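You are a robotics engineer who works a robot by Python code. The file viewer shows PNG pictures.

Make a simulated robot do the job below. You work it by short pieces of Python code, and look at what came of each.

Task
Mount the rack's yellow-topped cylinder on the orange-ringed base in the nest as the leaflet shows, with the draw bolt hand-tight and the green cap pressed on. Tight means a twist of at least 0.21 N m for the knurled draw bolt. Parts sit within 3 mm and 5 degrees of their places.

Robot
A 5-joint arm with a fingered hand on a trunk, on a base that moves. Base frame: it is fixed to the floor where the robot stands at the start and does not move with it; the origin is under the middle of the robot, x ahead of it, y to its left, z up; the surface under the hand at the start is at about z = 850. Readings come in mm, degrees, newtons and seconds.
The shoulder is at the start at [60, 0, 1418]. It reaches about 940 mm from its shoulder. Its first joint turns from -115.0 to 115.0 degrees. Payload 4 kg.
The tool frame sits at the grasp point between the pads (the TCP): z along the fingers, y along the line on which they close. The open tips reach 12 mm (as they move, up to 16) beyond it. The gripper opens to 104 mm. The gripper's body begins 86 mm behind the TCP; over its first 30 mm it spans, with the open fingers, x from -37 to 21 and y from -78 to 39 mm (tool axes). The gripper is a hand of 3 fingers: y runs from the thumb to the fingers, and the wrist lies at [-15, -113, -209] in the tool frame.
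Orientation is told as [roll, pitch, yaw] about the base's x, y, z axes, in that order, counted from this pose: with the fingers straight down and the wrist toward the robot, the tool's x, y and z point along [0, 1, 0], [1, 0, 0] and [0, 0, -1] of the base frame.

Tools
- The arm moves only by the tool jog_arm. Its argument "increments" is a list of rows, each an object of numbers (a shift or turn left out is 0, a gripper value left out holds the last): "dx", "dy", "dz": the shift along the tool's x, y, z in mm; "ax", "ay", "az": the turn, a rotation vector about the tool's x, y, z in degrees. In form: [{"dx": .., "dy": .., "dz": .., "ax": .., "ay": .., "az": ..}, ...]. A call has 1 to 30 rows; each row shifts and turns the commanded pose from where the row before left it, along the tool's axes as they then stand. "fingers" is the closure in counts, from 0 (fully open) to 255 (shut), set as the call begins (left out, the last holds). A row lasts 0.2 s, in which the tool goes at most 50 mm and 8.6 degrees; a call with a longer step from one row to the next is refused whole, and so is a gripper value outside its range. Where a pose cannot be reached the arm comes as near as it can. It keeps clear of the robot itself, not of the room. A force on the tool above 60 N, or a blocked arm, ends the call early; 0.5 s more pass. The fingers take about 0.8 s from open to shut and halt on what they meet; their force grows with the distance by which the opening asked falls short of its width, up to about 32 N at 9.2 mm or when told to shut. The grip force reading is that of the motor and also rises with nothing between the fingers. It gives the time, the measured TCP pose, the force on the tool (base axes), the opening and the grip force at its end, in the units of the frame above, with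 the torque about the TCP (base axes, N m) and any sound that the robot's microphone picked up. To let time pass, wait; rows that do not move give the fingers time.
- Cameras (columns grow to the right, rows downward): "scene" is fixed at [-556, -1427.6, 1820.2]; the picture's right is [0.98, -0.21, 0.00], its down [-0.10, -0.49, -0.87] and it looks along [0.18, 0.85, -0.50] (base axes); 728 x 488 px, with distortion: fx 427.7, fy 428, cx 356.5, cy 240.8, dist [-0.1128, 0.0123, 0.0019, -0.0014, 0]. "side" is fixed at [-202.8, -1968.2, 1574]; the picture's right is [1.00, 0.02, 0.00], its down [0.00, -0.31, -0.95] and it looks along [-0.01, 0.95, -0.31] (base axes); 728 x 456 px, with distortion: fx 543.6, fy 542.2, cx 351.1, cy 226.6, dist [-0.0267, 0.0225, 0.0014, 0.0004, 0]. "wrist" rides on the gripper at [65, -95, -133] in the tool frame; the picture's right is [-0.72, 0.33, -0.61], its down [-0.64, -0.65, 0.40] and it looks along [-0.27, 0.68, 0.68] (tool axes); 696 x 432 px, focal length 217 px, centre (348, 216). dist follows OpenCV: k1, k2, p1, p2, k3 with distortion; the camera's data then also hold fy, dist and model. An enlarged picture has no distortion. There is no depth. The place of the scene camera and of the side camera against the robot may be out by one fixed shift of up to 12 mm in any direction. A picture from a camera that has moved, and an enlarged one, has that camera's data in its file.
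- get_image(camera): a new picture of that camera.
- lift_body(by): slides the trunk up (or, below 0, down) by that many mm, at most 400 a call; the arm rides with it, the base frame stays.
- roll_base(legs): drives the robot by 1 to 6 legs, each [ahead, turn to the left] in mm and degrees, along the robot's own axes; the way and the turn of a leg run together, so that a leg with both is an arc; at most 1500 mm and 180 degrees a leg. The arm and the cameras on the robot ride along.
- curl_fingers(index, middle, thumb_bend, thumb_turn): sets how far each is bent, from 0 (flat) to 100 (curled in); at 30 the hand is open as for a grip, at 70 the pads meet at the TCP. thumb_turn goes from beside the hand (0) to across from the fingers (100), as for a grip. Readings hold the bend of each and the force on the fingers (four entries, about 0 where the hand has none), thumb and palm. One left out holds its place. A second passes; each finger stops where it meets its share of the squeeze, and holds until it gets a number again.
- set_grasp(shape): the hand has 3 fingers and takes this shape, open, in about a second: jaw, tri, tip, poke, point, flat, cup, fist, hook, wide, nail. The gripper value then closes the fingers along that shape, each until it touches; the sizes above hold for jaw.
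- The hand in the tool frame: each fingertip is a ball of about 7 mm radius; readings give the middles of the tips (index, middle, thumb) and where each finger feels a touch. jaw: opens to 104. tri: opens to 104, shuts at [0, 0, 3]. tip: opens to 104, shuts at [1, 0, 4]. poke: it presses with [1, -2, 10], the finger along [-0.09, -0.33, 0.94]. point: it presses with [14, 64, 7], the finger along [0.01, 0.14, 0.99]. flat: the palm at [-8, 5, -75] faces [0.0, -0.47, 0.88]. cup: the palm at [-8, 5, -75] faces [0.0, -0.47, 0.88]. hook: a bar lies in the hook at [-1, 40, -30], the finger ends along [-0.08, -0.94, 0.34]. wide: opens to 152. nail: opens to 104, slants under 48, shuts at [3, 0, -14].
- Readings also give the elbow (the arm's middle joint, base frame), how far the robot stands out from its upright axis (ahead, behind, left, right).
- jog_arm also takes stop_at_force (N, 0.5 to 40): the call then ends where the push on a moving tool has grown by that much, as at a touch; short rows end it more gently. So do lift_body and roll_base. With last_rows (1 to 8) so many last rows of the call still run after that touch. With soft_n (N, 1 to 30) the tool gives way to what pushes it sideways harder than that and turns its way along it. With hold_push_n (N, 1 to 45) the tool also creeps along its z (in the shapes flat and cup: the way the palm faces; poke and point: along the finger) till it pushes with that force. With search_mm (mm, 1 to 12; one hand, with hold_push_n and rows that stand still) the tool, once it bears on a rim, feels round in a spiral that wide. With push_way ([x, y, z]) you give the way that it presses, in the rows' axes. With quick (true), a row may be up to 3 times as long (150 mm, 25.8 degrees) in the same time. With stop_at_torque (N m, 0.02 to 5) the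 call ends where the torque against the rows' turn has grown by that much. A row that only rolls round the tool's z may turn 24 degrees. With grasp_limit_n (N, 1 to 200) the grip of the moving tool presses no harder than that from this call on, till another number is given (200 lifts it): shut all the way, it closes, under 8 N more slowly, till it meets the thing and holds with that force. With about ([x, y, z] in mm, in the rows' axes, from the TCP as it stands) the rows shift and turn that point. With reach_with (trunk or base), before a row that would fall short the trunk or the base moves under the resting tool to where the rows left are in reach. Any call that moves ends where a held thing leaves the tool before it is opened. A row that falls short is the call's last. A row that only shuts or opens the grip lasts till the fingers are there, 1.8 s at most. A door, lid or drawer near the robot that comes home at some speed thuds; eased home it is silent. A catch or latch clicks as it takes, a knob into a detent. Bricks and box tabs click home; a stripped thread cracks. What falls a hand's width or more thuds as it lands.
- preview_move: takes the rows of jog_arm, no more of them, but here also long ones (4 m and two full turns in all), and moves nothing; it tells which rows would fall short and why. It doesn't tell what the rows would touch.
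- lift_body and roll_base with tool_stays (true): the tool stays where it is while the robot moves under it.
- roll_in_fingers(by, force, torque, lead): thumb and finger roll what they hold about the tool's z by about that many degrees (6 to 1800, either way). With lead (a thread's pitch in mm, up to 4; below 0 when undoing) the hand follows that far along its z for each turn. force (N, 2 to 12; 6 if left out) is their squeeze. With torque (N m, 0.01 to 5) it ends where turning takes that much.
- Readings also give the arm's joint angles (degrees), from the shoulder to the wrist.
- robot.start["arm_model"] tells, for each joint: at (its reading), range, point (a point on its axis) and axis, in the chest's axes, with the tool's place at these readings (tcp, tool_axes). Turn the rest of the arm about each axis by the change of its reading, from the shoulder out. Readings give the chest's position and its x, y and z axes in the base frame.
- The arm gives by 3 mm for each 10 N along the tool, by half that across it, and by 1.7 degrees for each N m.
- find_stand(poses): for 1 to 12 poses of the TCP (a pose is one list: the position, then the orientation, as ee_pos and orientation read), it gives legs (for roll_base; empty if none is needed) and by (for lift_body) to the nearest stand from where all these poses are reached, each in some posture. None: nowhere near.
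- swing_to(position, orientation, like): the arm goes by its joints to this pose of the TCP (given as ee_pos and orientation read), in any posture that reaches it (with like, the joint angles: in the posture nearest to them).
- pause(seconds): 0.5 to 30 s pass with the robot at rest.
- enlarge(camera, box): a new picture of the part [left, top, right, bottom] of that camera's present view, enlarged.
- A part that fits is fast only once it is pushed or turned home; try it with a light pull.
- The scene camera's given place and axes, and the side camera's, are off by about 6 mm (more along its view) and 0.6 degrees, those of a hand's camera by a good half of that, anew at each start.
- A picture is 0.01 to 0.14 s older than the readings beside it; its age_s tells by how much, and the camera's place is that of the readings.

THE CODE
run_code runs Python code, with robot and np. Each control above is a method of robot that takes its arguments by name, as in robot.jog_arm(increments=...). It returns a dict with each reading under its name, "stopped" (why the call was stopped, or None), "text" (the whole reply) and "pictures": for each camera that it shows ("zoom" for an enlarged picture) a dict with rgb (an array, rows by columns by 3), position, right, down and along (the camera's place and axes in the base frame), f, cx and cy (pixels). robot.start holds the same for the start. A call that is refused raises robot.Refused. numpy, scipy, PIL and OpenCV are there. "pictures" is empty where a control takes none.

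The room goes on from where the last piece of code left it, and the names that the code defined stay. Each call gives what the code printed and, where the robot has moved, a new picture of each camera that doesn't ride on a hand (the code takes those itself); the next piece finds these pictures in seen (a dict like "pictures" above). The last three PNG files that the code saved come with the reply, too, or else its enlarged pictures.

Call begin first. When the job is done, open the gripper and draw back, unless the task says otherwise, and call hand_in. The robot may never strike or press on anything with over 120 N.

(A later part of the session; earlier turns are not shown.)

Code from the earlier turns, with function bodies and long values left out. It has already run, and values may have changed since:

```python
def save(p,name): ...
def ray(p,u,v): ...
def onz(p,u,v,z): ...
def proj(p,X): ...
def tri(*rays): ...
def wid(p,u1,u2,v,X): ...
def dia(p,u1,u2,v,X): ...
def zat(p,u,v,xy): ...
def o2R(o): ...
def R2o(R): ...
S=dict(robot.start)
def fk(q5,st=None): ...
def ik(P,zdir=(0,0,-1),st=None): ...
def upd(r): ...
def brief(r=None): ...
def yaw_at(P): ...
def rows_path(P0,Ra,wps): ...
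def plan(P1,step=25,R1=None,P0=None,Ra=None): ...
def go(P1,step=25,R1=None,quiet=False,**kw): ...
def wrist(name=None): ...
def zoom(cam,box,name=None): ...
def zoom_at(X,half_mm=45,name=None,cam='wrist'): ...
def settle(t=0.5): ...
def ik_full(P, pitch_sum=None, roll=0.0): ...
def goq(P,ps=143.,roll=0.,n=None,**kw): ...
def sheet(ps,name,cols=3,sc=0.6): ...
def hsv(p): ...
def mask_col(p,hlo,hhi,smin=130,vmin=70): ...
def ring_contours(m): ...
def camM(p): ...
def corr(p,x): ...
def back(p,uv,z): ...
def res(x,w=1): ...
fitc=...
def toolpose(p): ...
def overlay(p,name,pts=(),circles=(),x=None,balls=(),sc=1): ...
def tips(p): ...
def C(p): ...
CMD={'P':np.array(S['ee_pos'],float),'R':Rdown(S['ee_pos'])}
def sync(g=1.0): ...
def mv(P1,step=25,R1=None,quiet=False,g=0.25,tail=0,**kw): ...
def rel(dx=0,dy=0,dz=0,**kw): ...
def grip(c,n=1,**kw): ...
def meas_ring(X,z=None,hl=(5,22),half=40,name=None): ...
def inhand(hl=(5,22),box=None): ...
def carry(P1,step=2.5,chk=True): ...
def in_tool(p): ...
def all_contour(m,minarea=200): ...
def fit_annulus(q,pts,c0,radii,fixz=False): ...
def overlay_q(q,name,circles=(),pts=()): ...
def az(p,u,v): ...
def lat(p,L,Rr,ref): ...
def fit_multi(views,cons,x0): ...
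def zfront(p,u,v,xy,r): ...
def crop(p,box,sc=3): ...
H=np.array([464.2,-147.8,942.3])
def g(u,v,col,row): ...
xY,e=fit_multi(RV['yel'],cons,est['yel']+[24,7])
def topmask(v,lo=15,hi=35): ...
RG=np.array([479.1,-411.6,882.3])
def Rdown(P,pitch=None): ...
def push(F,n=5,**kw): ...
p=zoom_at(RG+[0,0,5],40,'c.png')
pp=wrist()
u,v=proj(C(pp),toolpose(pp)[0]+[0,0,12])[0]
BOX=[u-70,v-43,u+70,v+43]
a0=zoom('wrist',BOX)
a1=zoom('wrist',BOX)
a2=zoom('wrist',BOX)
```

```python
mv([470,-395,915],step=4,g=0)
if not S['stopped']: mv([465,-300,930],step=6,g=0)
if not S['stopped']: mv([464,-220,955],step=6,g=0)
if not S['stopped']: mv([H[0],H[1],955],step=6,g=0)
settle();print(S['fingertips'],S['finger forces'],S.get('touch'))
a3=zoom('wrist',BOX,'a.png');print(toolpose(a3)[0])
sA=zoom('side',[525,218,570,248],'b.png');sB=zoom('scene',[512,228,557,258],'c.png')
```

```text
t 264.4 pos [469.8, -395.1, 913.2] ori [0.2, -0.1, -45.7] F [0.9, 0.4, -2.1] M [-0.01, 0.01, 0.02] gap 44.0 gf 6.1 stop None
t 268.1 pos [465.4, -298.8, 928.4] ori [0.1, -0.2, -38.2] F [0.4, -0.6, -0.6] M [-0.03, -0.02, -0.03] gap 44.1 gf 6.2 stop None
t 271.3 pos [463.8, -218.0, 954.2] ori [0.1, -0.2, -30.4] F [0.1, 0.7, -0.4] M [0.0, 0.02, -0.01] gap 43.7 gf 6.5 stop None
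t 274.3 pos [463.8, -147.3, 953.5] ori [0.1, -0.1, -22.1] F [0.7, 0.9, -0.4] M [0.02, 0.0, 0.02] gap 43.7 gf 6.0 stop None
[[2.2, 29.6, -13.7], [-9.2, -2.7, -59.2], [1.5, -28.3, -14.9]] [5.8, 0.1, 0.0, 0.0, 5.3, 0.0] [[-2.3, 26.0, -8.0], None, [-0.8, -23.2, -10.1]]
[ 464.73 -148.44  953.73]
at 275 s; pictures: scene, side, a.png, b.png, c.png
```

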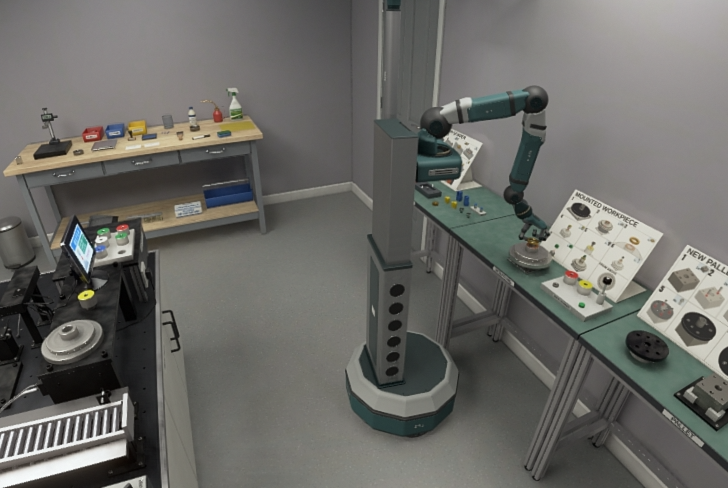

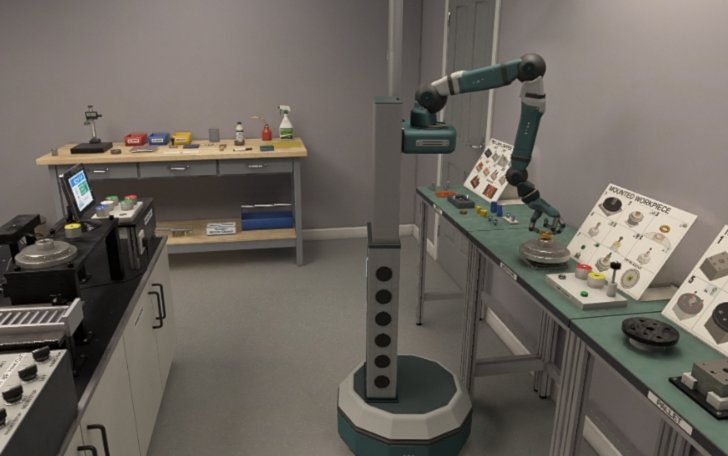

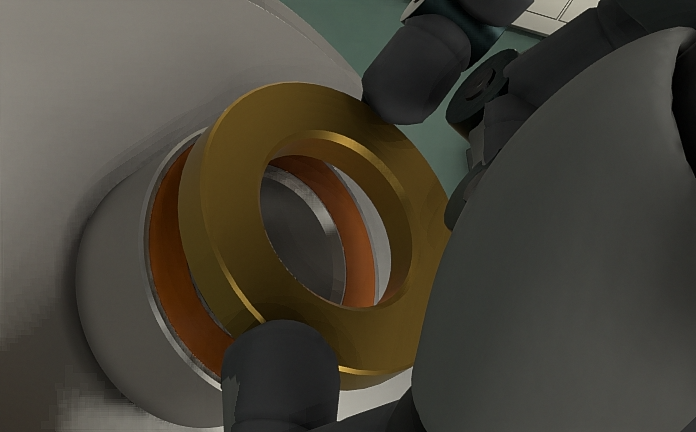

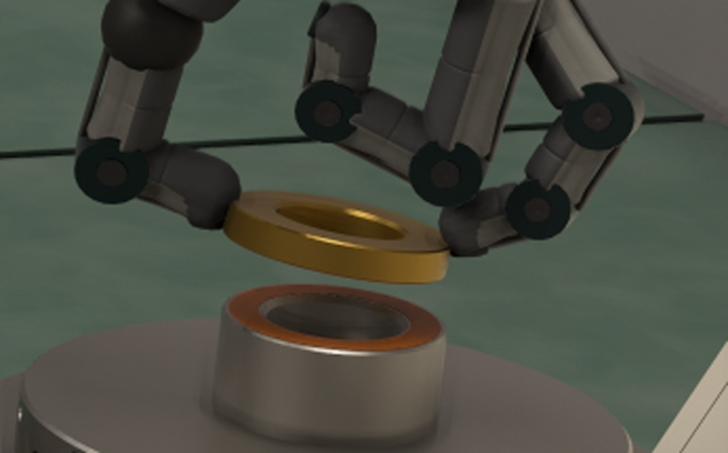

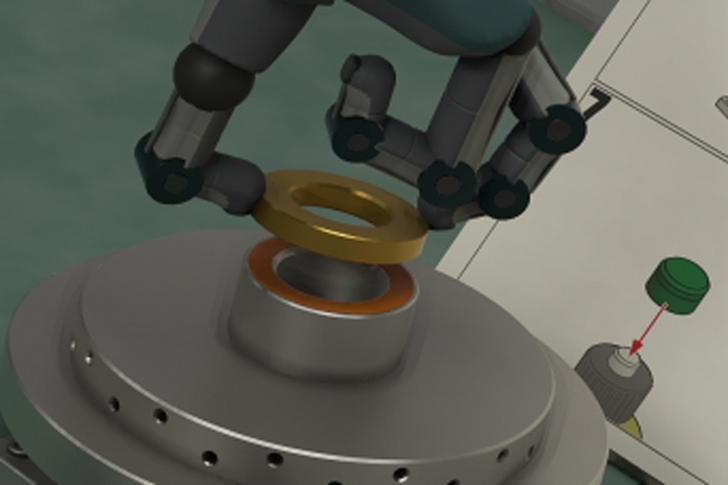

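```python
r=rel(dy=-0.7,dz=-8,step=1.5,stop_at_force=2.5)
if not r['stopped']: r=rel(dz=-12,step=1,stop_at_force=2.5)
print(S['fingertips'],S['finger forces'],S.get('touch'))
a3=zoom('wrist',BOX,'a.png');print(toolpose(a3)[0])
sA=zoom('side',[525,218,570,248],'b.png');sB=zoom('scene',[512,228,557,258],'c.png')
```

```text
t 276.3 pos [463.0, -147.6, 947.1] ori [0.1, -0.1, -22.1] F [-0.5, -0.1, -1.4] M [-0.01, -0.02, 0.01] gap 43.7 gf 6.2 stop None
t 278.5 pos [462.9, -146.7, 941.4] ori [0.1, -0.2, -22.1] F [0.9, 0.2, 0.3] M [-0.06, -0.05, -0.03] gap 43.7 gf 5.7 stop stopped in row 8: the force on the tool changed by as much as was asked; the commanded pose now lies on the row's line, as far along as the tool got
[[2.2, 29.6, -13.7], [-9.2, -2.7, -59.2], [1.5, -28.3, -14.9]] [6.8, 0.1, 0.0, 0.1, 5.5, 0.0] [[-2.5, 25.9, -8.2], None, [-1.6, -23.3, -10.5]]
[ 465.75 -147.94  941.99]
at 278 s; pictures: scene, side, a.png, b.png, c.png
```

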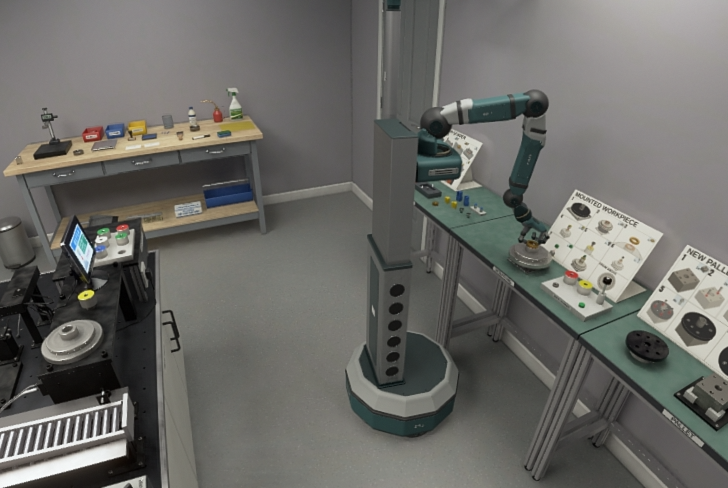

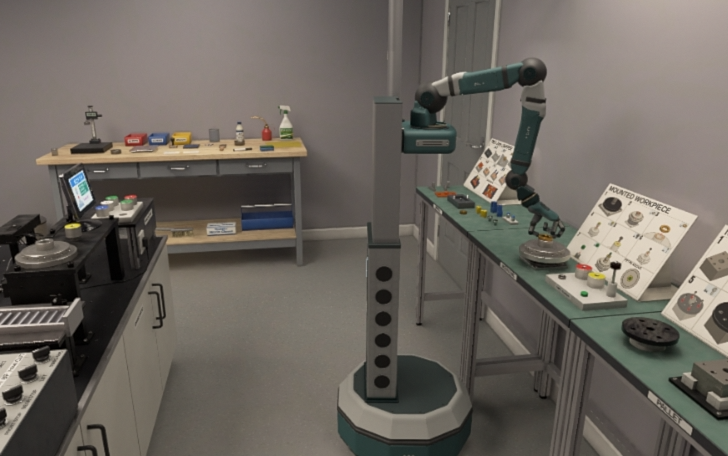

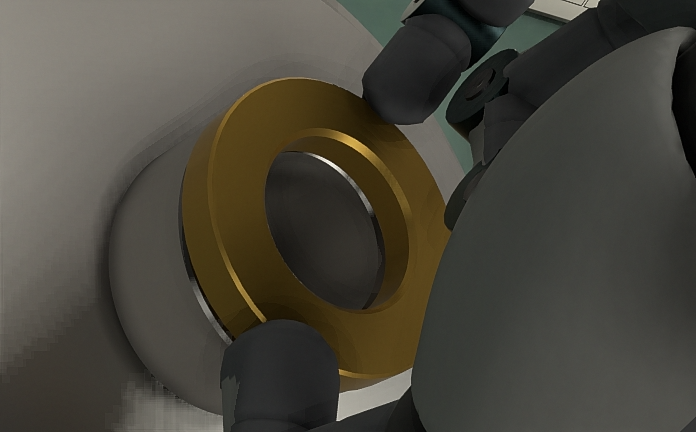

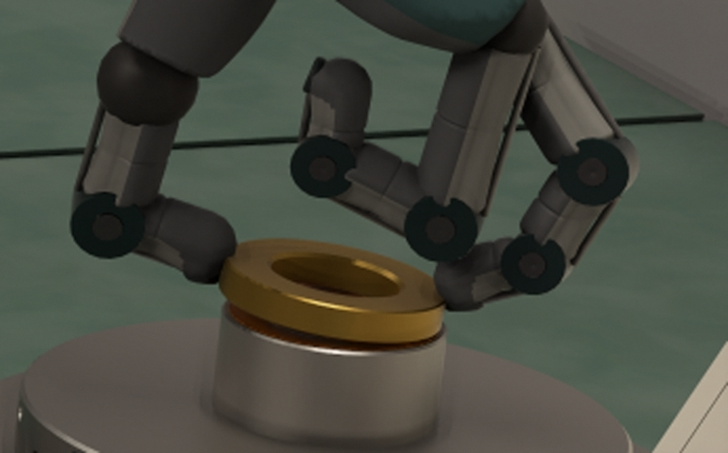

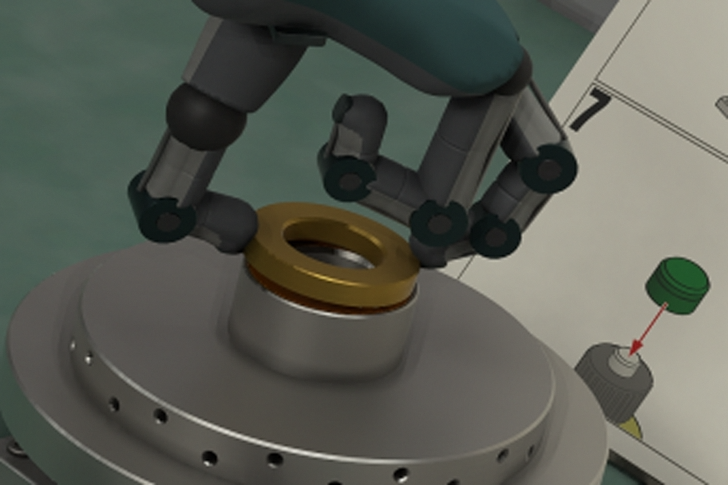

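```python
r=rel(dx=0.5,dz=-2.5,step=1,tail=2);print(S['fingertips'],S['finger forces'],S.get('touch'))
a4=zoom('side',[525,218,570,248])
grip(255,n=3,grasp_limit_n=2)
grip(100,n=4)
a5=zoom('side',[525,218,570,248])
sync(1);CMD['R']=Rdown(CMD['P'])
rel(dz=40,step=8,quiet=True)
HV2=[]
for P in([470,-205,1000],[450,-215,1020],[435,-185,995]):
    mv(P,quiet=True);settle();HV2.append(zoom_at([H[0],H[1],948],32))
sheet([a4,a5,zoom('side',[525,218,570,248]),zoom('scene',[512,228,557,258])],'b.png',cols=2,sc=0.8)
sheet(HV2,'a.png',cols=2,sc=1)
```

```text
t 279.6 pos [464.1, -147.7, 939.8] ori [0.1, -0.4, -22.1] F [-0.6, -0.5, 3.5] M [-0.03, -0.13, -0.01] gap 43.5 gf 5.9 stop None
[[0.8, 28.8, -13.5], [-9.2, -2.7, -59.2], [1.5, -28.3, -14.9]] [8.7, 0.0, 0.0, 0.0, 7.1, 0.0] [[-1.6, 25.0, -9.3], None, [-0.4, -24.3, -9.9]]
t 280.7 pos [464.1, -147.6, 939.6] ori [0.1, -0.4, -22.1] F [-0.5, 0.4, 3.4] M [-0.02, -0.07, -0.02] gap 43.8 gf 2.4 stop None
  tips [[1.2, 30.1, -14.3], [-9.2, -3.0, -52.8], [1.5, -28.3, -14.9]] ff [5.4, 0.0, 0.0, 0.0, 4.2, 0.0] touch [[-1.2, 25.3, -9.3], None, [0.2, -23.3, -11.5]]
t 283.2 pos [464.2, -147.6, 940.1] ori [0.1, -0.4, -22.1] F [0.0, 0.3, -0.3] M [-0.02, 0.01, -0.03] gap 63.2 gf 0.0 stop None
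  tips [[0.5, 39.3, -1.7], [-9.8, -2.6, -46.9], [0.2, -39.9, -3.3]] ff [0.0, 0.0, 0.0, 0.1, 0.0, 0.0] touch None
at 289 s; pictures: scene, side, b.png, a.png
```

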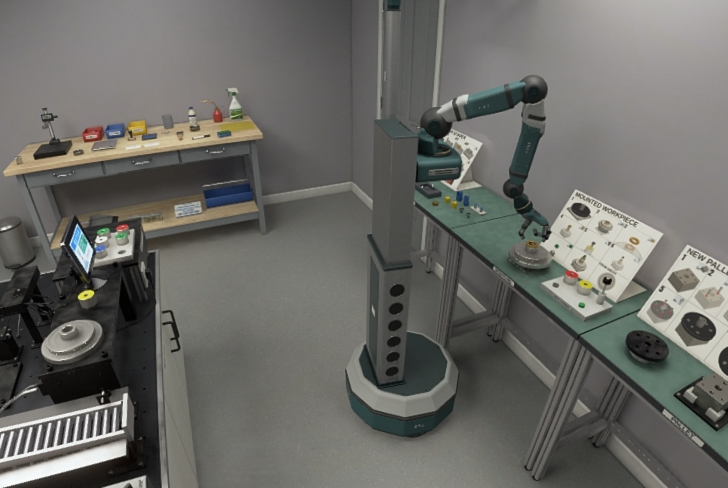

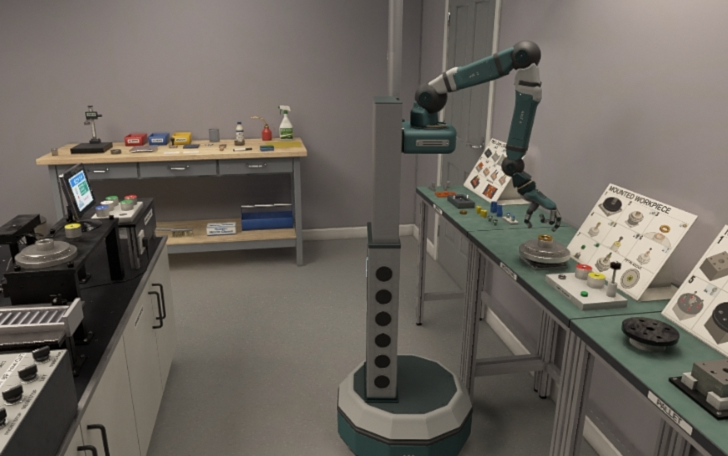

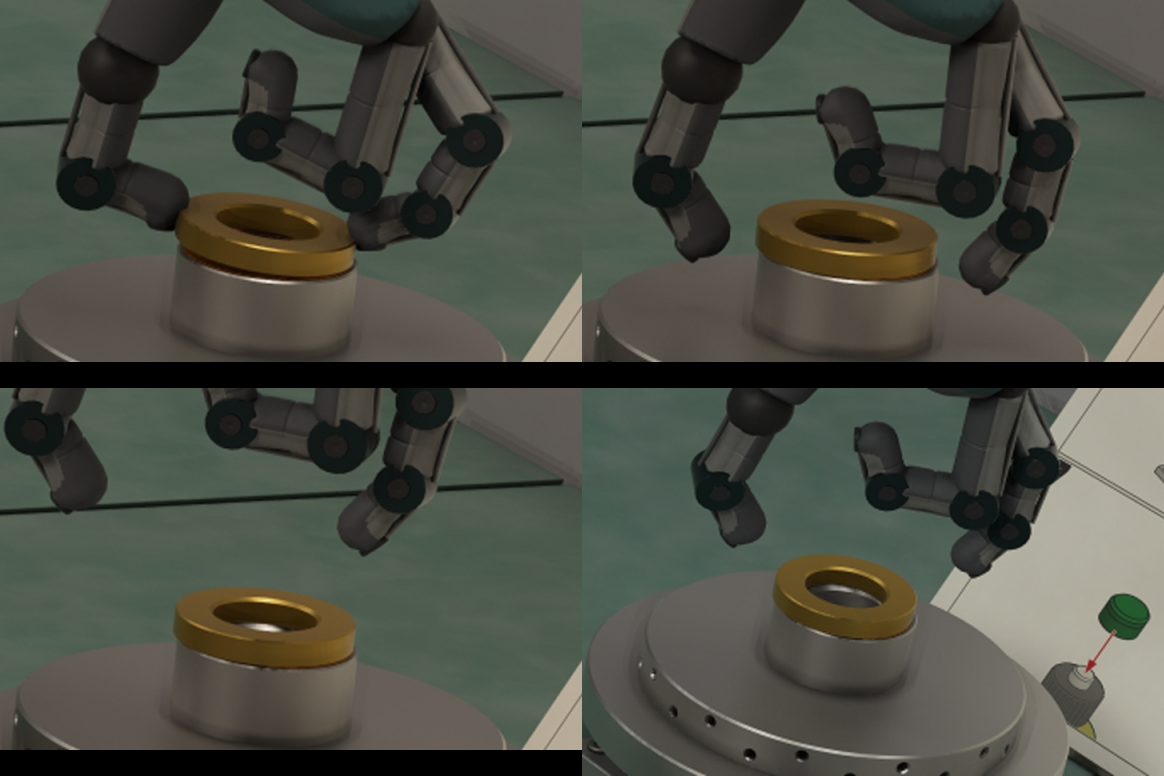

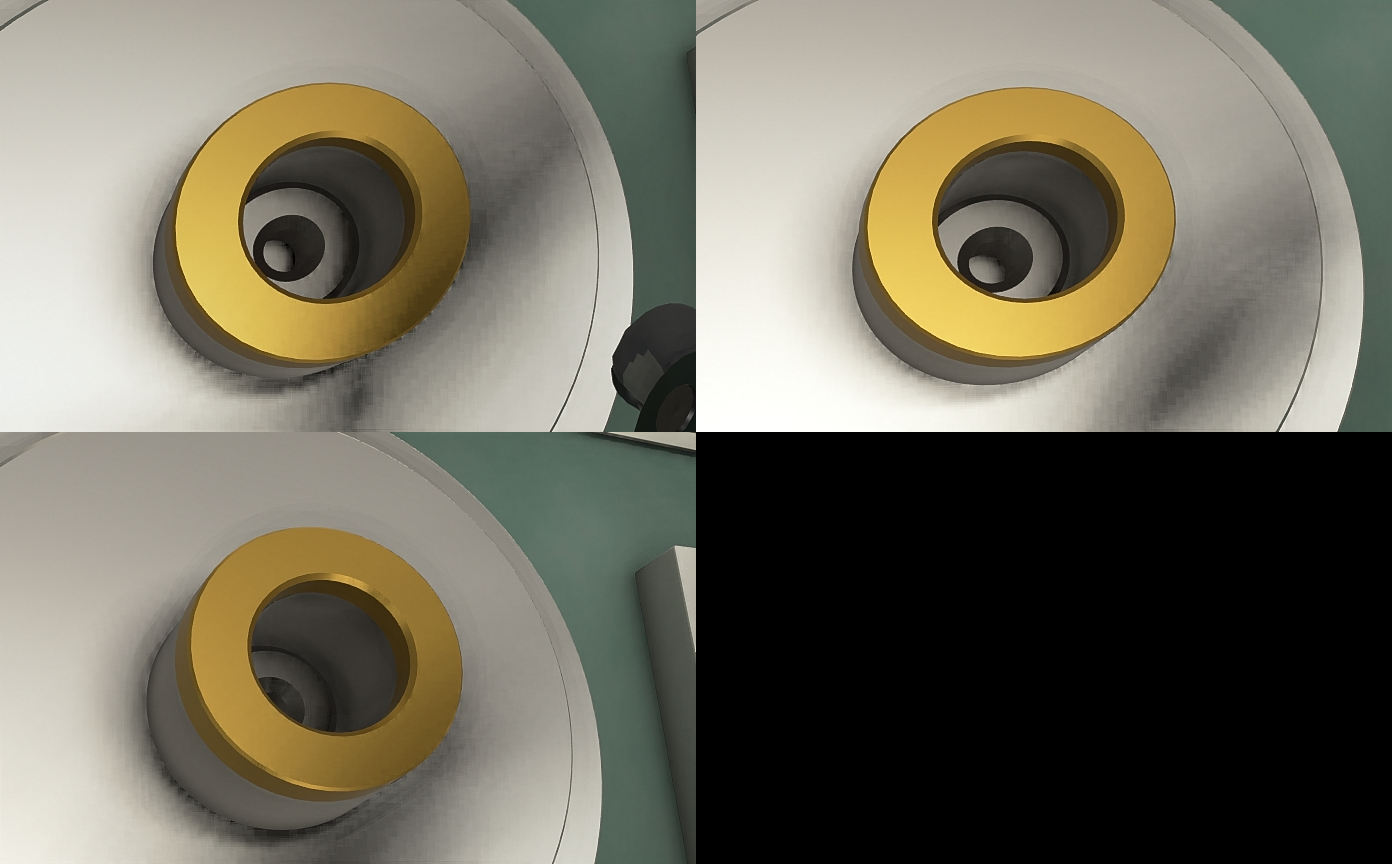

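```python
def brassmask(v): 
    h=hsv(v);return ((h[...,0]>=14)&(h[...,0]<=35)&(h[...,1]>=110)&(h[...,2]>=130)).astype(np.uint8)
co,ci=ring_contours(brassmask(HV2[1]));print(fitc(back(C(HV2[1]),co,950.2)),H)
p=robot.get_image(camera='scene')['pictures']['scene'];p2=robot.get_image(camera='side')['pictures']['side']
for uv in[(440,343),(495,340),(535,475),(428,272)]: print('scene foot',uv,onz(p,*uv,0))
for uv in[(421,325),(543,395)]: print('side foot',uv,onz(p2,*uv,0))
for uv in[(450,228),(578,335)]: print('edge',onz(p,*uv,850))
for uv in[(160,252),(165,480)]: print('cabinet',onz(p,*uv,850))
zoom('scene',[330,290,630,488],'a.png');
```

```text
[ 463.52 -146.59   24.59] [ 464.2 -147.8  942.3]
scene foot (440, 343) [343.19 342.14   0.  ]
scene foot (495, 340) [686.26 288.53   0.  ]
scene foot (535, 475) [ 452.59 -567.83    0.  ]
scene foot (428, 272) [ 539.44 1085.77    0.  ]
side foot (421, 325) [173.79 976.88   0.  ]
side foot (543, 395) [686.57 278.74   0.  ]
edge [265.36 246.74 850.  ]
edge [ 397.76 -559.88  850.  ]
cabinet [-1077.23   307.52   850.  ]
cabinet [-885.46 -796.33  850.  ]
at 289 s; pictures: a.png
```

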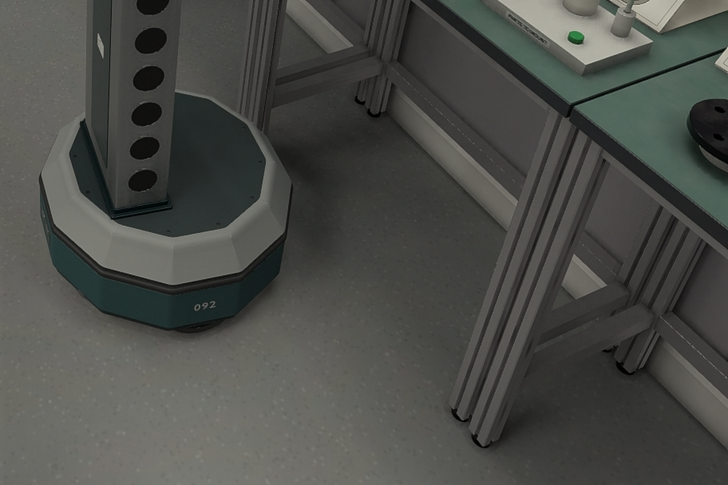

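```python
mv([410,-60,1070],quiet=True)
upd(robot.set_grasp(shape='tri'))
r=upd(robot.roll_base(legs=[[0,-90],[230,0],[0,90]]));print(r['text'])
settle(1);brief();print(S['chest position'],S['chest axes'],S['robot x, y, heading'])
```

```text
time_s: 300.4
ee_pos: [415.7, -287.2, 1070.1]
orientation: [-0.2, -0.1, -10.7]
contact_force: [0.0, -0.1, 0.0]
moment: [-0.03, 0.0, -0.01]
finger_gap: 101.0
grasp_force: 0.1
shape: tri
bend: [31.0, 30.0, 32.0, 97.0]
finger forces: [0.0, 0.1, 0.0, 0.1, 0.1, 0.1]
fingertips: [[8.3, 56.7, 3.9], [-8.4, 58.9, 4.5], [-0.7, -59.0, 1.8]]
joint angles: [12.3, 44.4, 0.0, 145.6, 0.0, -47.1, -0.2]
elbow: [325.2, -283.3, 1632.4]
trunk travel left (down, up): [-931.0, 59.0]
robot x, y, heading: [5.7, -235.3, 1.3]
stands out: [482.0, 286.0, 326.0, 326.0]
chest position: [6.6, -236.1, 1417.8]
chest axes: [[0.9997, 0.0237, 0.0], [-0.0237, 0.9997, -0.0001], [0.0, 0.0001, 1.0]]
t 301.4 pos [415.8, -287.1, 1070.1] ori [-0.2, -0.1, -10.7] F [-0.2, 0.1, 0.2] M [0.02, 0.01, -0.02] gap 101.0 gf 0.0 stop None
[6.7, -236.2, 1417.8] [[0.9997, 0.0236, 0.0], [-0.0236, 0.9997, -0.0001], [0.0, 0.0001, 1.0]] [5.7, -235.3, 1.3]
at 301 s; pictures: scene, side
```

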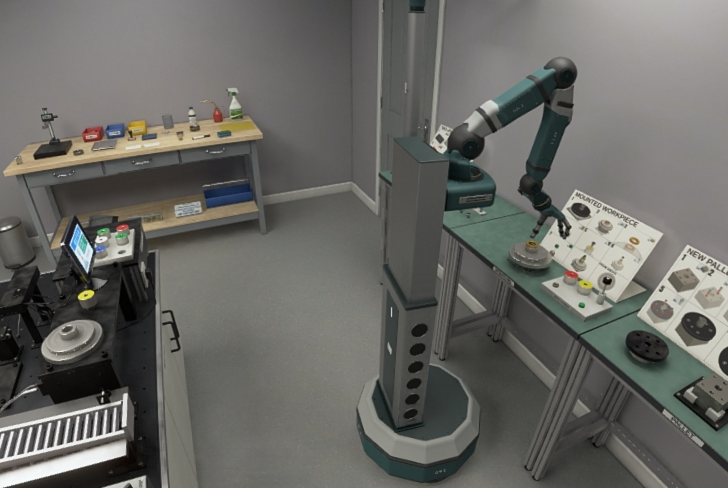

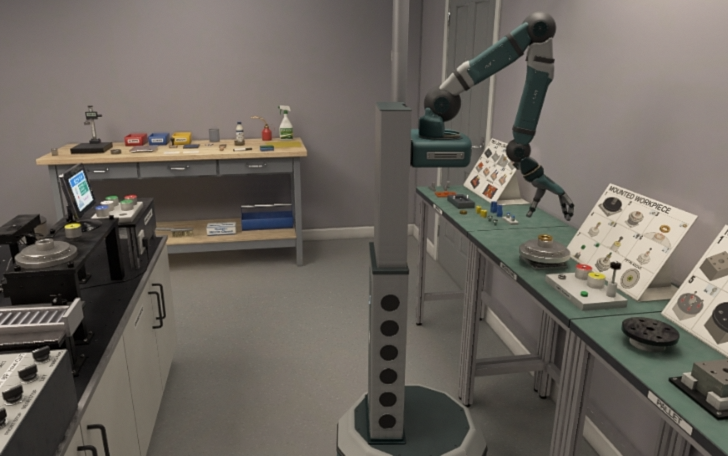

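```python
sync(1);CMD['R']=Rdown(CMD['P'])
for z in(990,1060,1110,1130): print(z,ik(np.array([464,-148,z]))[0])
HV3=[]
for P in([500,-200,1015],[480,-215,1000],[510,-180,1030],[470,-190,1020]):
    mv(P,quiet=True);settle();HV3.append(zoom_at([H[0],H[1],950],32))
sheet(HV3,'a.png',cols=2,sc=0.7)
for v in HV3:
    h=hsv(v);m=((h[...,0]>=14)&(h[...,0]<=35)&(h[...,1]>=110)&(h[...,2]>=110)).astype(np.uint8)
    print(fit_annulus(C(v),all_contour(m),np.array([H[0],H[1],950.2]),[24.4,15.4],fixz=True))
YV=[]
for P in([470,-330,1030],[490,-440,1030],[510,-450,1040],[480,-420,980]):
    mv(P,quiet=True);settle()
    if P[1]<-400: YV.append(zoom_at(xY[:3],32))
cons=[ring_contours(mask_col(v,24,40,smin=120)) for v in YV]
for v,c in zip(YV,cons): print(fitc(back(C(v),c[0],910)),fitc(back(C(v),c[1],910)))
sheet(YV,'b.png',cols=2,sc=0.7)
```

```text
990 [ -8.86  59.98 129.19 -46.16   0.01]
1060 [ -8.86  46.32 136.21 -39.53   0.01]
1110 [ -8.86  36.05 139.79 -32.84   0.01]
1130 [ -8.86  31.88 140.85 -29.72   0.01]
(array([ 461.99, -145.93,  950.2 ]), 0.9360902255639098)
(array([ 462.35, -146.67,  950.2 ]), 0.7748091603053435)
(array([ 463.33, -146.13,  950.2 ]), 0.9077598828696926)
(array([ 461.64, -147.96,  950.2 ]), 0.8808777429467085)
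[ 544.66 -396.9    24.36] [ 544.7  -397.      7.56]
[ 543.89 -396.07   24.22] [ 543.92 -396.15    7.54]
[ 544.   -397.1    24.33] [ 544.07 -397.21    7.51]
at 314 s; pictures: scene, side, a.png, b.png
```

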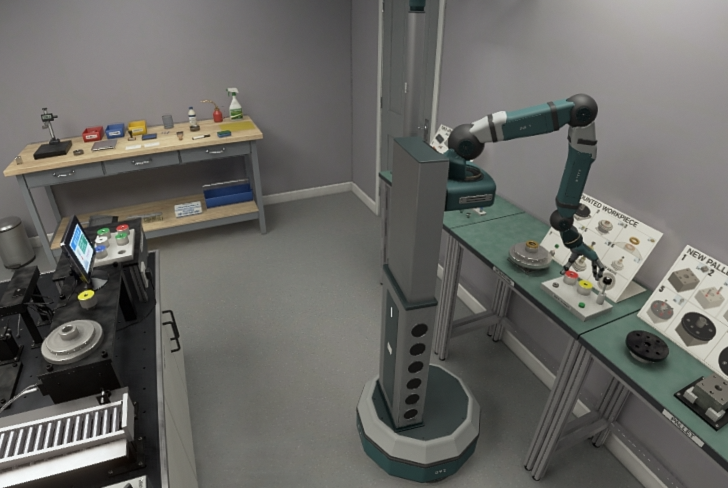

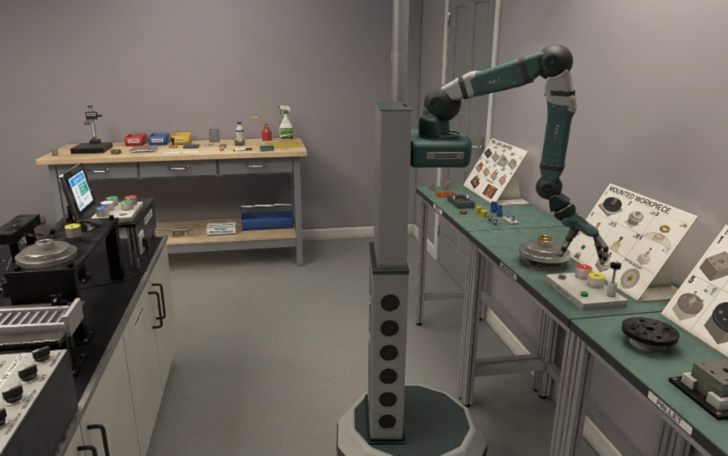

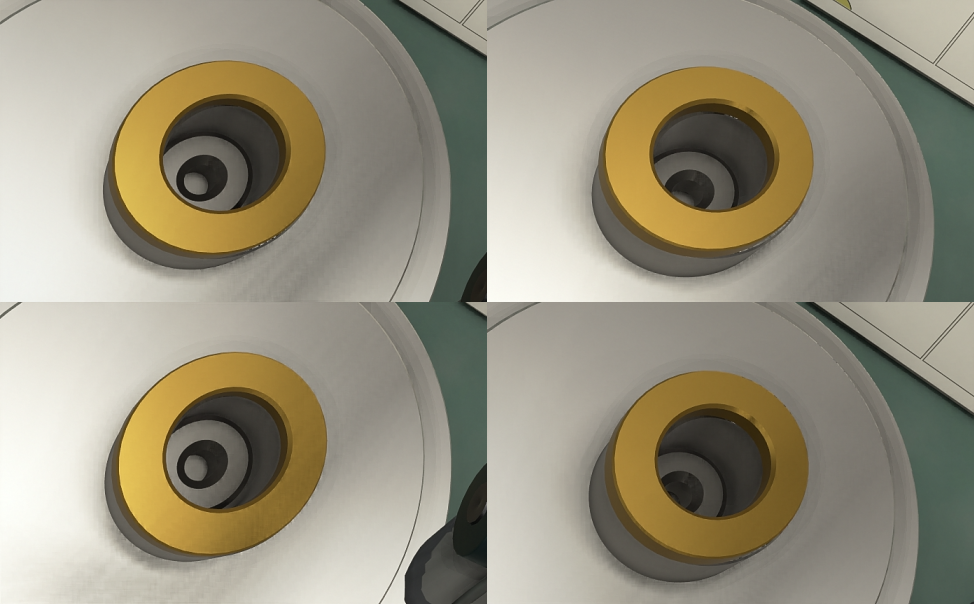

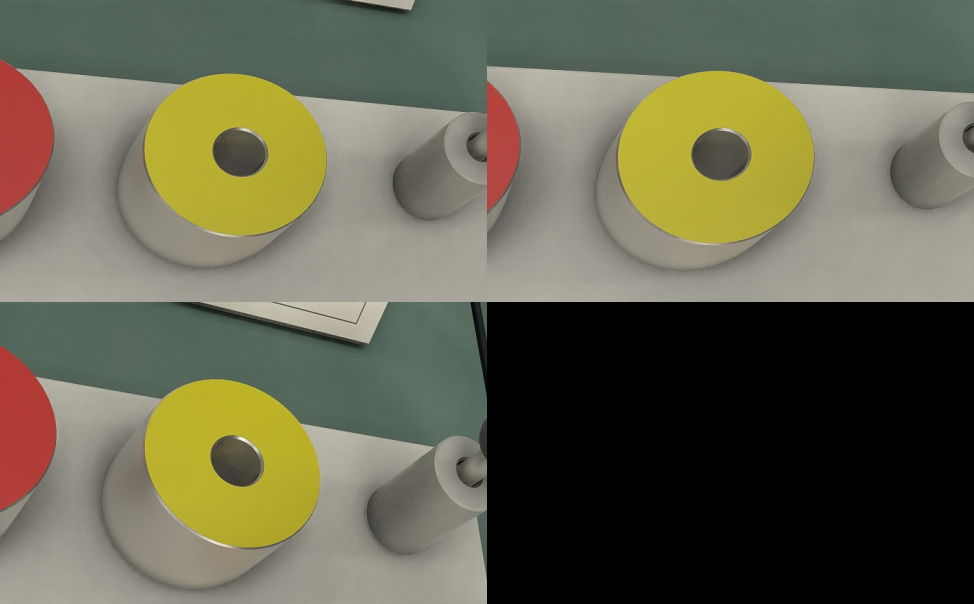

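```python
H=np.array([463.0,-147.6,942.3]);Y=np.array([544.2,-396.7,909.5])
mv([480,-395,990],quiet=True,fingers=85,grasp_limit_n=200)
mv([Y[0],Y[1],990],quiet=True);mv([Y[0],Y[1],930],step=10,stop_at_force=4);settle()
p=zoom_at(Y,45);overlay(p,'a.png',pts=[Y],circles=[(Y,24.3),(Y,7.5)]);print(toolpose(p)[0])
mv([Y[0],Y[1],897],step=5,stop_at_force=4)
grip(108,n=2);grip(255,n=5,grasp_limit_n=20);settle();brief()
zoom('side',[565,245,640,300],'b.png');
```

```text
t 319.0 pos [542.7, -396.3, 929.0] ori [0.0, 0.0, -20.3] F [0.2, 0.4, 0.0] M [0.01, 0.03, -0.01] gap 69.0 gf 0.1 stop None
[ 544.24 -396.69  929.38]
t 321.3 pos [546.1, -396.9, 896.7] ori [0.0, 0.0, -20.3] F [0.2, 0.2, 0.2] M [0.0, -0.02, 0.03] gap 69.0 gf 0.0 stop None
t 322.4 pos [546.1, -396.9, 896.9] ori [0.0, 0.0, -20.3] F [0.4, -0.3, -0.1] M [-0.02, 0.0, 0.01] gap 60.1 gf 0.1 stop None
  tips [[8.9, 37.3, 3.7], [-8.8, 37.0, 3.2], [-0.1, -38.7, 3.0]] ff [0.1, 0.0, 0.0, 0.0, 0.0, 0.0] touch None
t 324.4 pos [546.1, -396.9, 896.6] ori [0.0, 0.0, -20.3] F [0.4, 0.1, 0.4] M [0.02, 0.03, -0.01] gap 41.6 gf 19.8 stop None
  tips [[9.5, 27.7, 4.0], [-9.2, 28.4, 3.2], [0.0, -29.0, 2.8]] ff [8.9, 9.0, 0.0, 0.0, 17.8, 0.0] touch [[6.5, 23.8, 4.3], [-7.2, 24.2, 4.8], [-0.6, -24.5, 2.7]]
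t 324.9 pos [546.1, -396.9, 896.6] ori [0.0, 0.0, -20.3] F [0.0, 0.6, 0.6] M [0.05, 0.03, -0.02] gap 41.6 gf 20.1 stop None
at 325 s; pictures: scene, side, a.png, b.png
```

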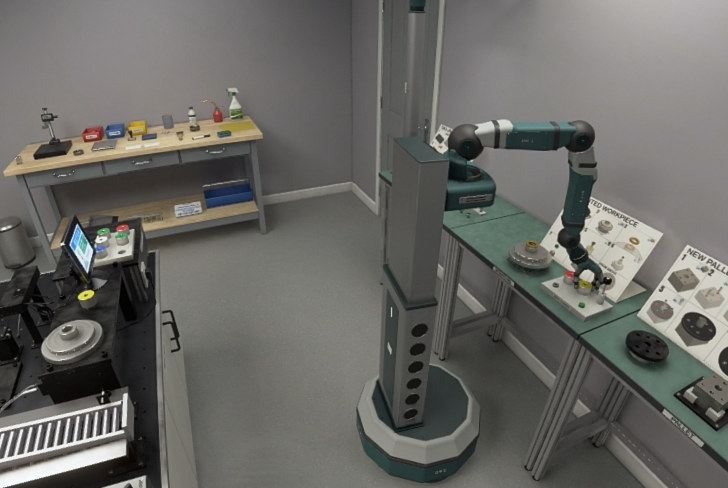

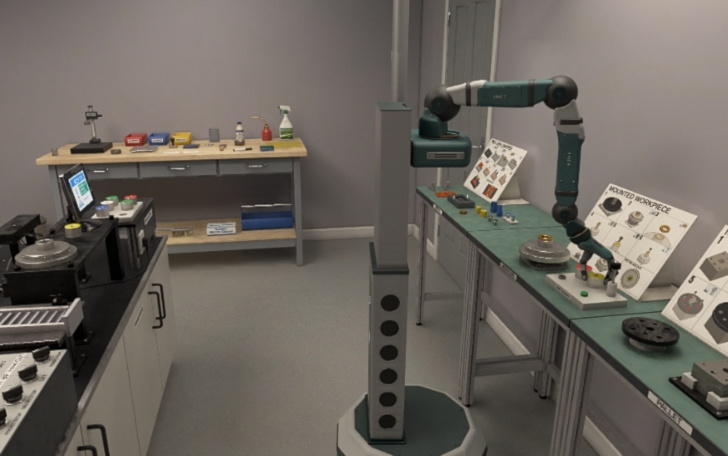

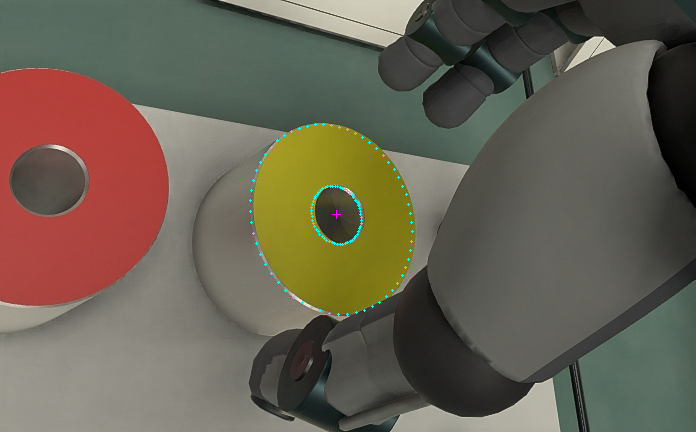

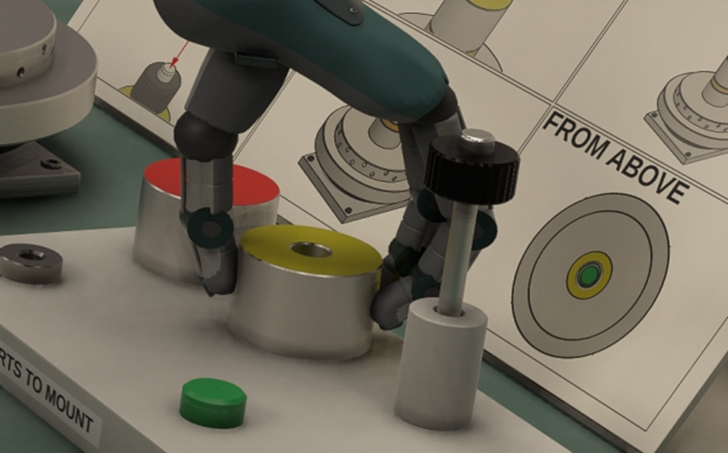

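```python
r=rel(dz=6,step=1.5,tail=2)
if not r['stopped']: r=rel(dz=34,step=2.5,stop_at_force=8)
settle();brief();print(S['fingertips'],S['finger forces'],S.get('touch'))
sA=zoom('side',[565,240,640,295],'b.png');
pp=wrist();u,v=proj(C(pp),toolpose(pp)[0]+[0,0,0])[0];BOX=[u-90,v-50,u+90,v+62]
a0=zoom('wrist',BOX,'a.png')
```

```text
t 326.5 pos [546.1, -397.3, 903.6] ori [0.0, 0.0, -20.3] F [-0.5, -0.6, -2.3] M [0.01, -0.02, -0.01] gap 41.6 gf 20.2 stop None
t 329.6 pos [545.3, -396.0, 935.8] ori [0.0, 0.0, -20.3] F [0.0, 0.3, -2.1] M [-0.01, -0.01, 0.0] gap 40.8 gf 20.1 stop None
t 330.1 pos [545.3, -396.0, 935.7] ori [0.0, 0.0, -20.3] F [-0.2, -0.2, -1.6] M [-0.03, 0.01, -0.01] gap 40.8 gf 20.1 stop None
[[9.5, 27.7, 4.0], [-9.2, 28.4, 3.2], [-1.4, -28.7, 2.6]] [8.9, 9.4, 0.0, 0.1, 18.2, 0.1] [[7.0, 24.3, 4.5], [-8.0, 23.8, 4.8], [-0.8, -24.4, 3.3]]
at 330 s; pictures: scene, side, b.png, a.png
```

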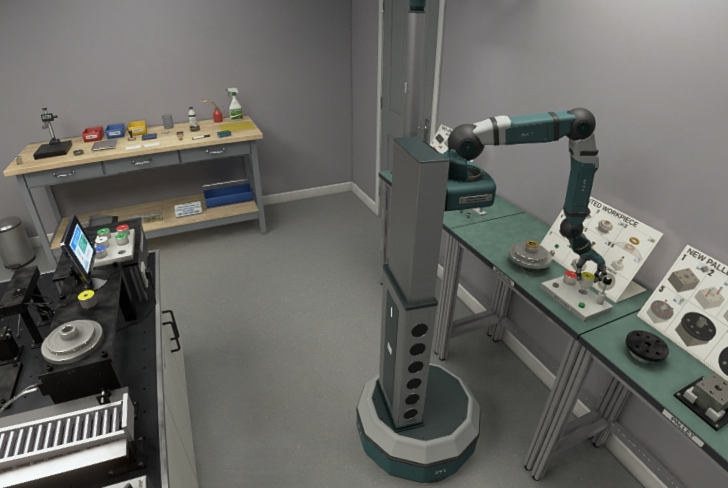

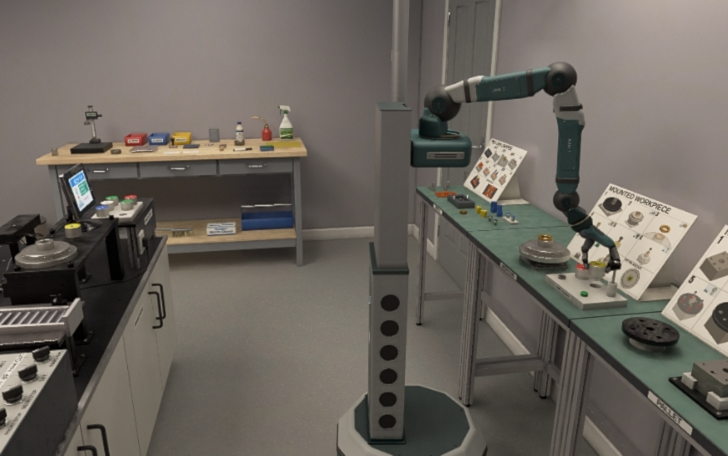

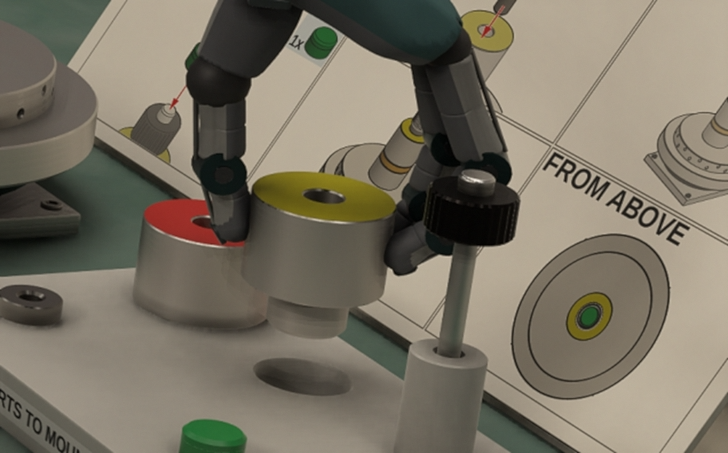

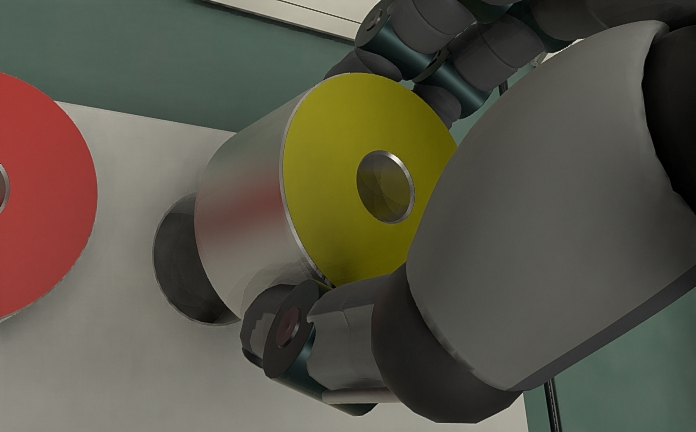

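```python
q=in_tool(a0);pts=all_contour(mask_col(a0,22,40,smin=120,vmin=40))
print(fit_annulus(q,pts,np.array([0,0,-12.8]),[24.3,7.53],fixz=True),fit_annulus(q,pts,np.array([0,0,-12.8]),[24.3,7.53]))
mv([Y[0]-3,Y[1]+8,1005],step=8,g=0)
mv([H[0],H[1],1005],step=14,g=0)
mv([H[0],H[1],995],step=5,g=0);settle();brief()
a1=zoom('wrist',BOX,'a.png');print(toolpose(a1)[0])
sA=zoom('side',[520,212,575,250],'b.png');sB=zoom('scene',[507,222,562,260],'c.png')
```

```text
(array([ -0.93,  -1.84, -12.8 ]), 0.5817245817245817) (array([ -0.9 ,  -1.9 , -12.88]), 0.5804375804375804)
t 332.5 pos [540.3, -388.7, 1006.7] ori [0.2, -0.2, -19.7] F [0.5, -0.5, -2.0] M [0.0, -0.03, 0.01] gap 40.8 gf 19.8 stop None
t 336.7 pos [463.4, -147.4, 1006.7] ori [0.0, 0.1, 10.3] F [-0.2, 0.8, -1.0] M [0.02, 0.01, -0.02] gap 40.6 gf 20.4 stop None
t 337.6 pos [463.2, -146.5, 994.2] ori [0.1, 0.1, 10.3] F [-0.6, -0.2, -2.3] M [0.0, 0.01, 0.01] gap 40.6 gf 20.4 stop None
t 338.1 pos [463.3, -147.1, 994.7] ori [0.1, 0.1, 10.3] F [0.1, 0.2, -1.4] M [-0.01, 0.03, -0.04] gap 40.6 gf 19.8 stop None
[ 463.1  -146.85  995.28]
at 338 s; pictures: scene, side, a.png, b.png, c.png
```

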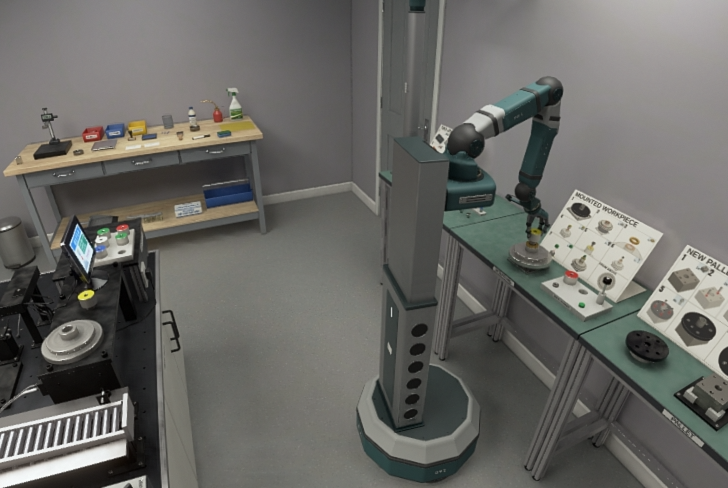

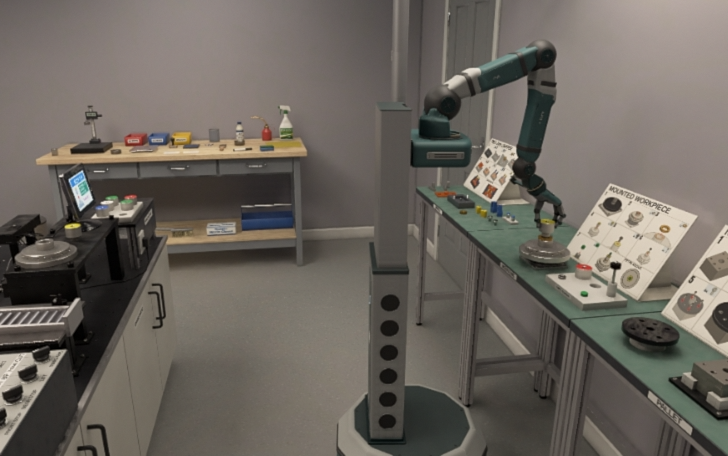

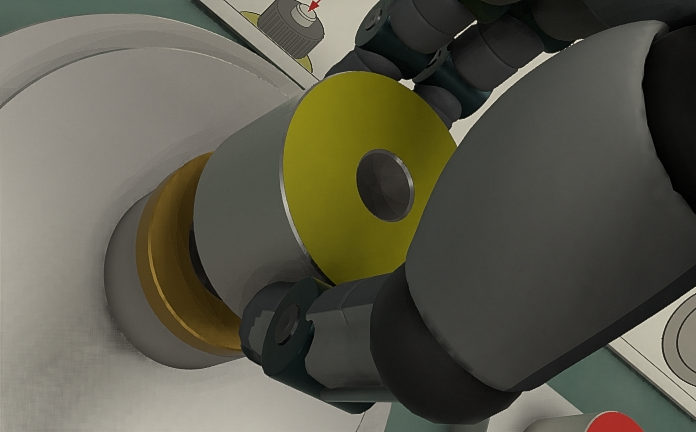

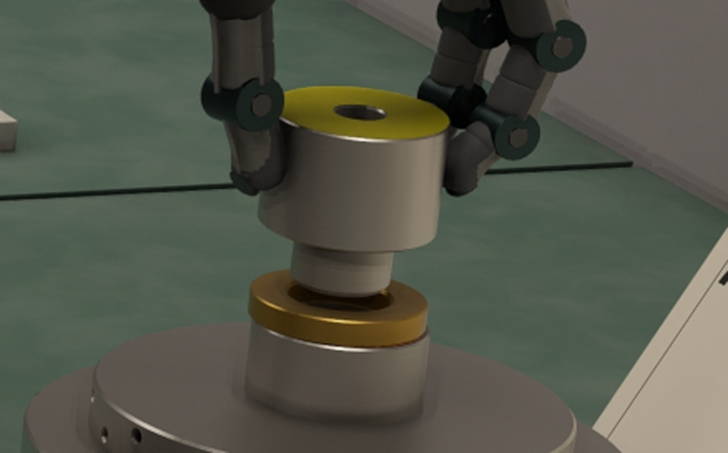

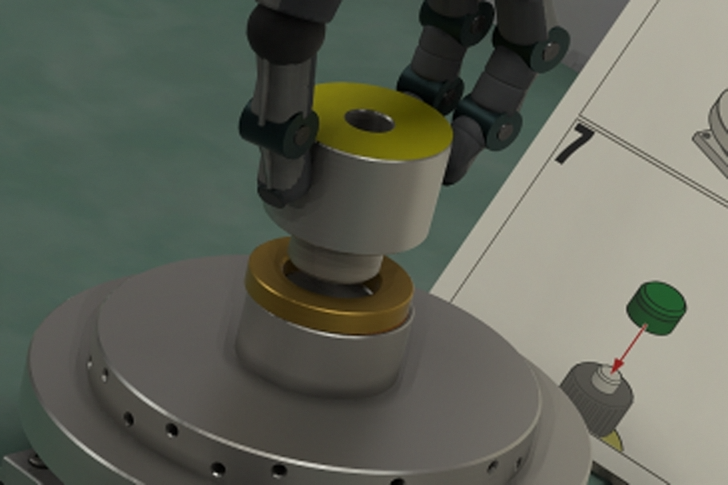

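```python
r=rel(dz=-30,step=1.2,stop_at_force=4);settle();brief();print(toolpose(wrist())[0])
sA=zoom('side',[520,212,575,250],'b.png');sB=zoom('scene',[507,222,562,260],'c.png')
```

```text
t 342.6 pos [463.4, -147.7, 974.1] ori [0.0, 0.0, 10.3] F [2.4, -0.7, 0.1] M [0.01, -0.03, 0.04] gap 40.2 gf 19.7 stop stopped in row 20: the force on the tool changed by as much as was asked; the commanded pose now lies on the row's line, as far along as the tool got
t 343.1 pos [463.4, -147.6, 973.9] ori [0.0, 0.0, 10.3] F [1.6, -1.0, -1.0] M [-0.01, -0.04, 0.01] gap 40.5 gf 20.1 stop None
[ 463.54 -147.99  974.19]
at 343 s; pictures: scene, side, b.png, c.png
```

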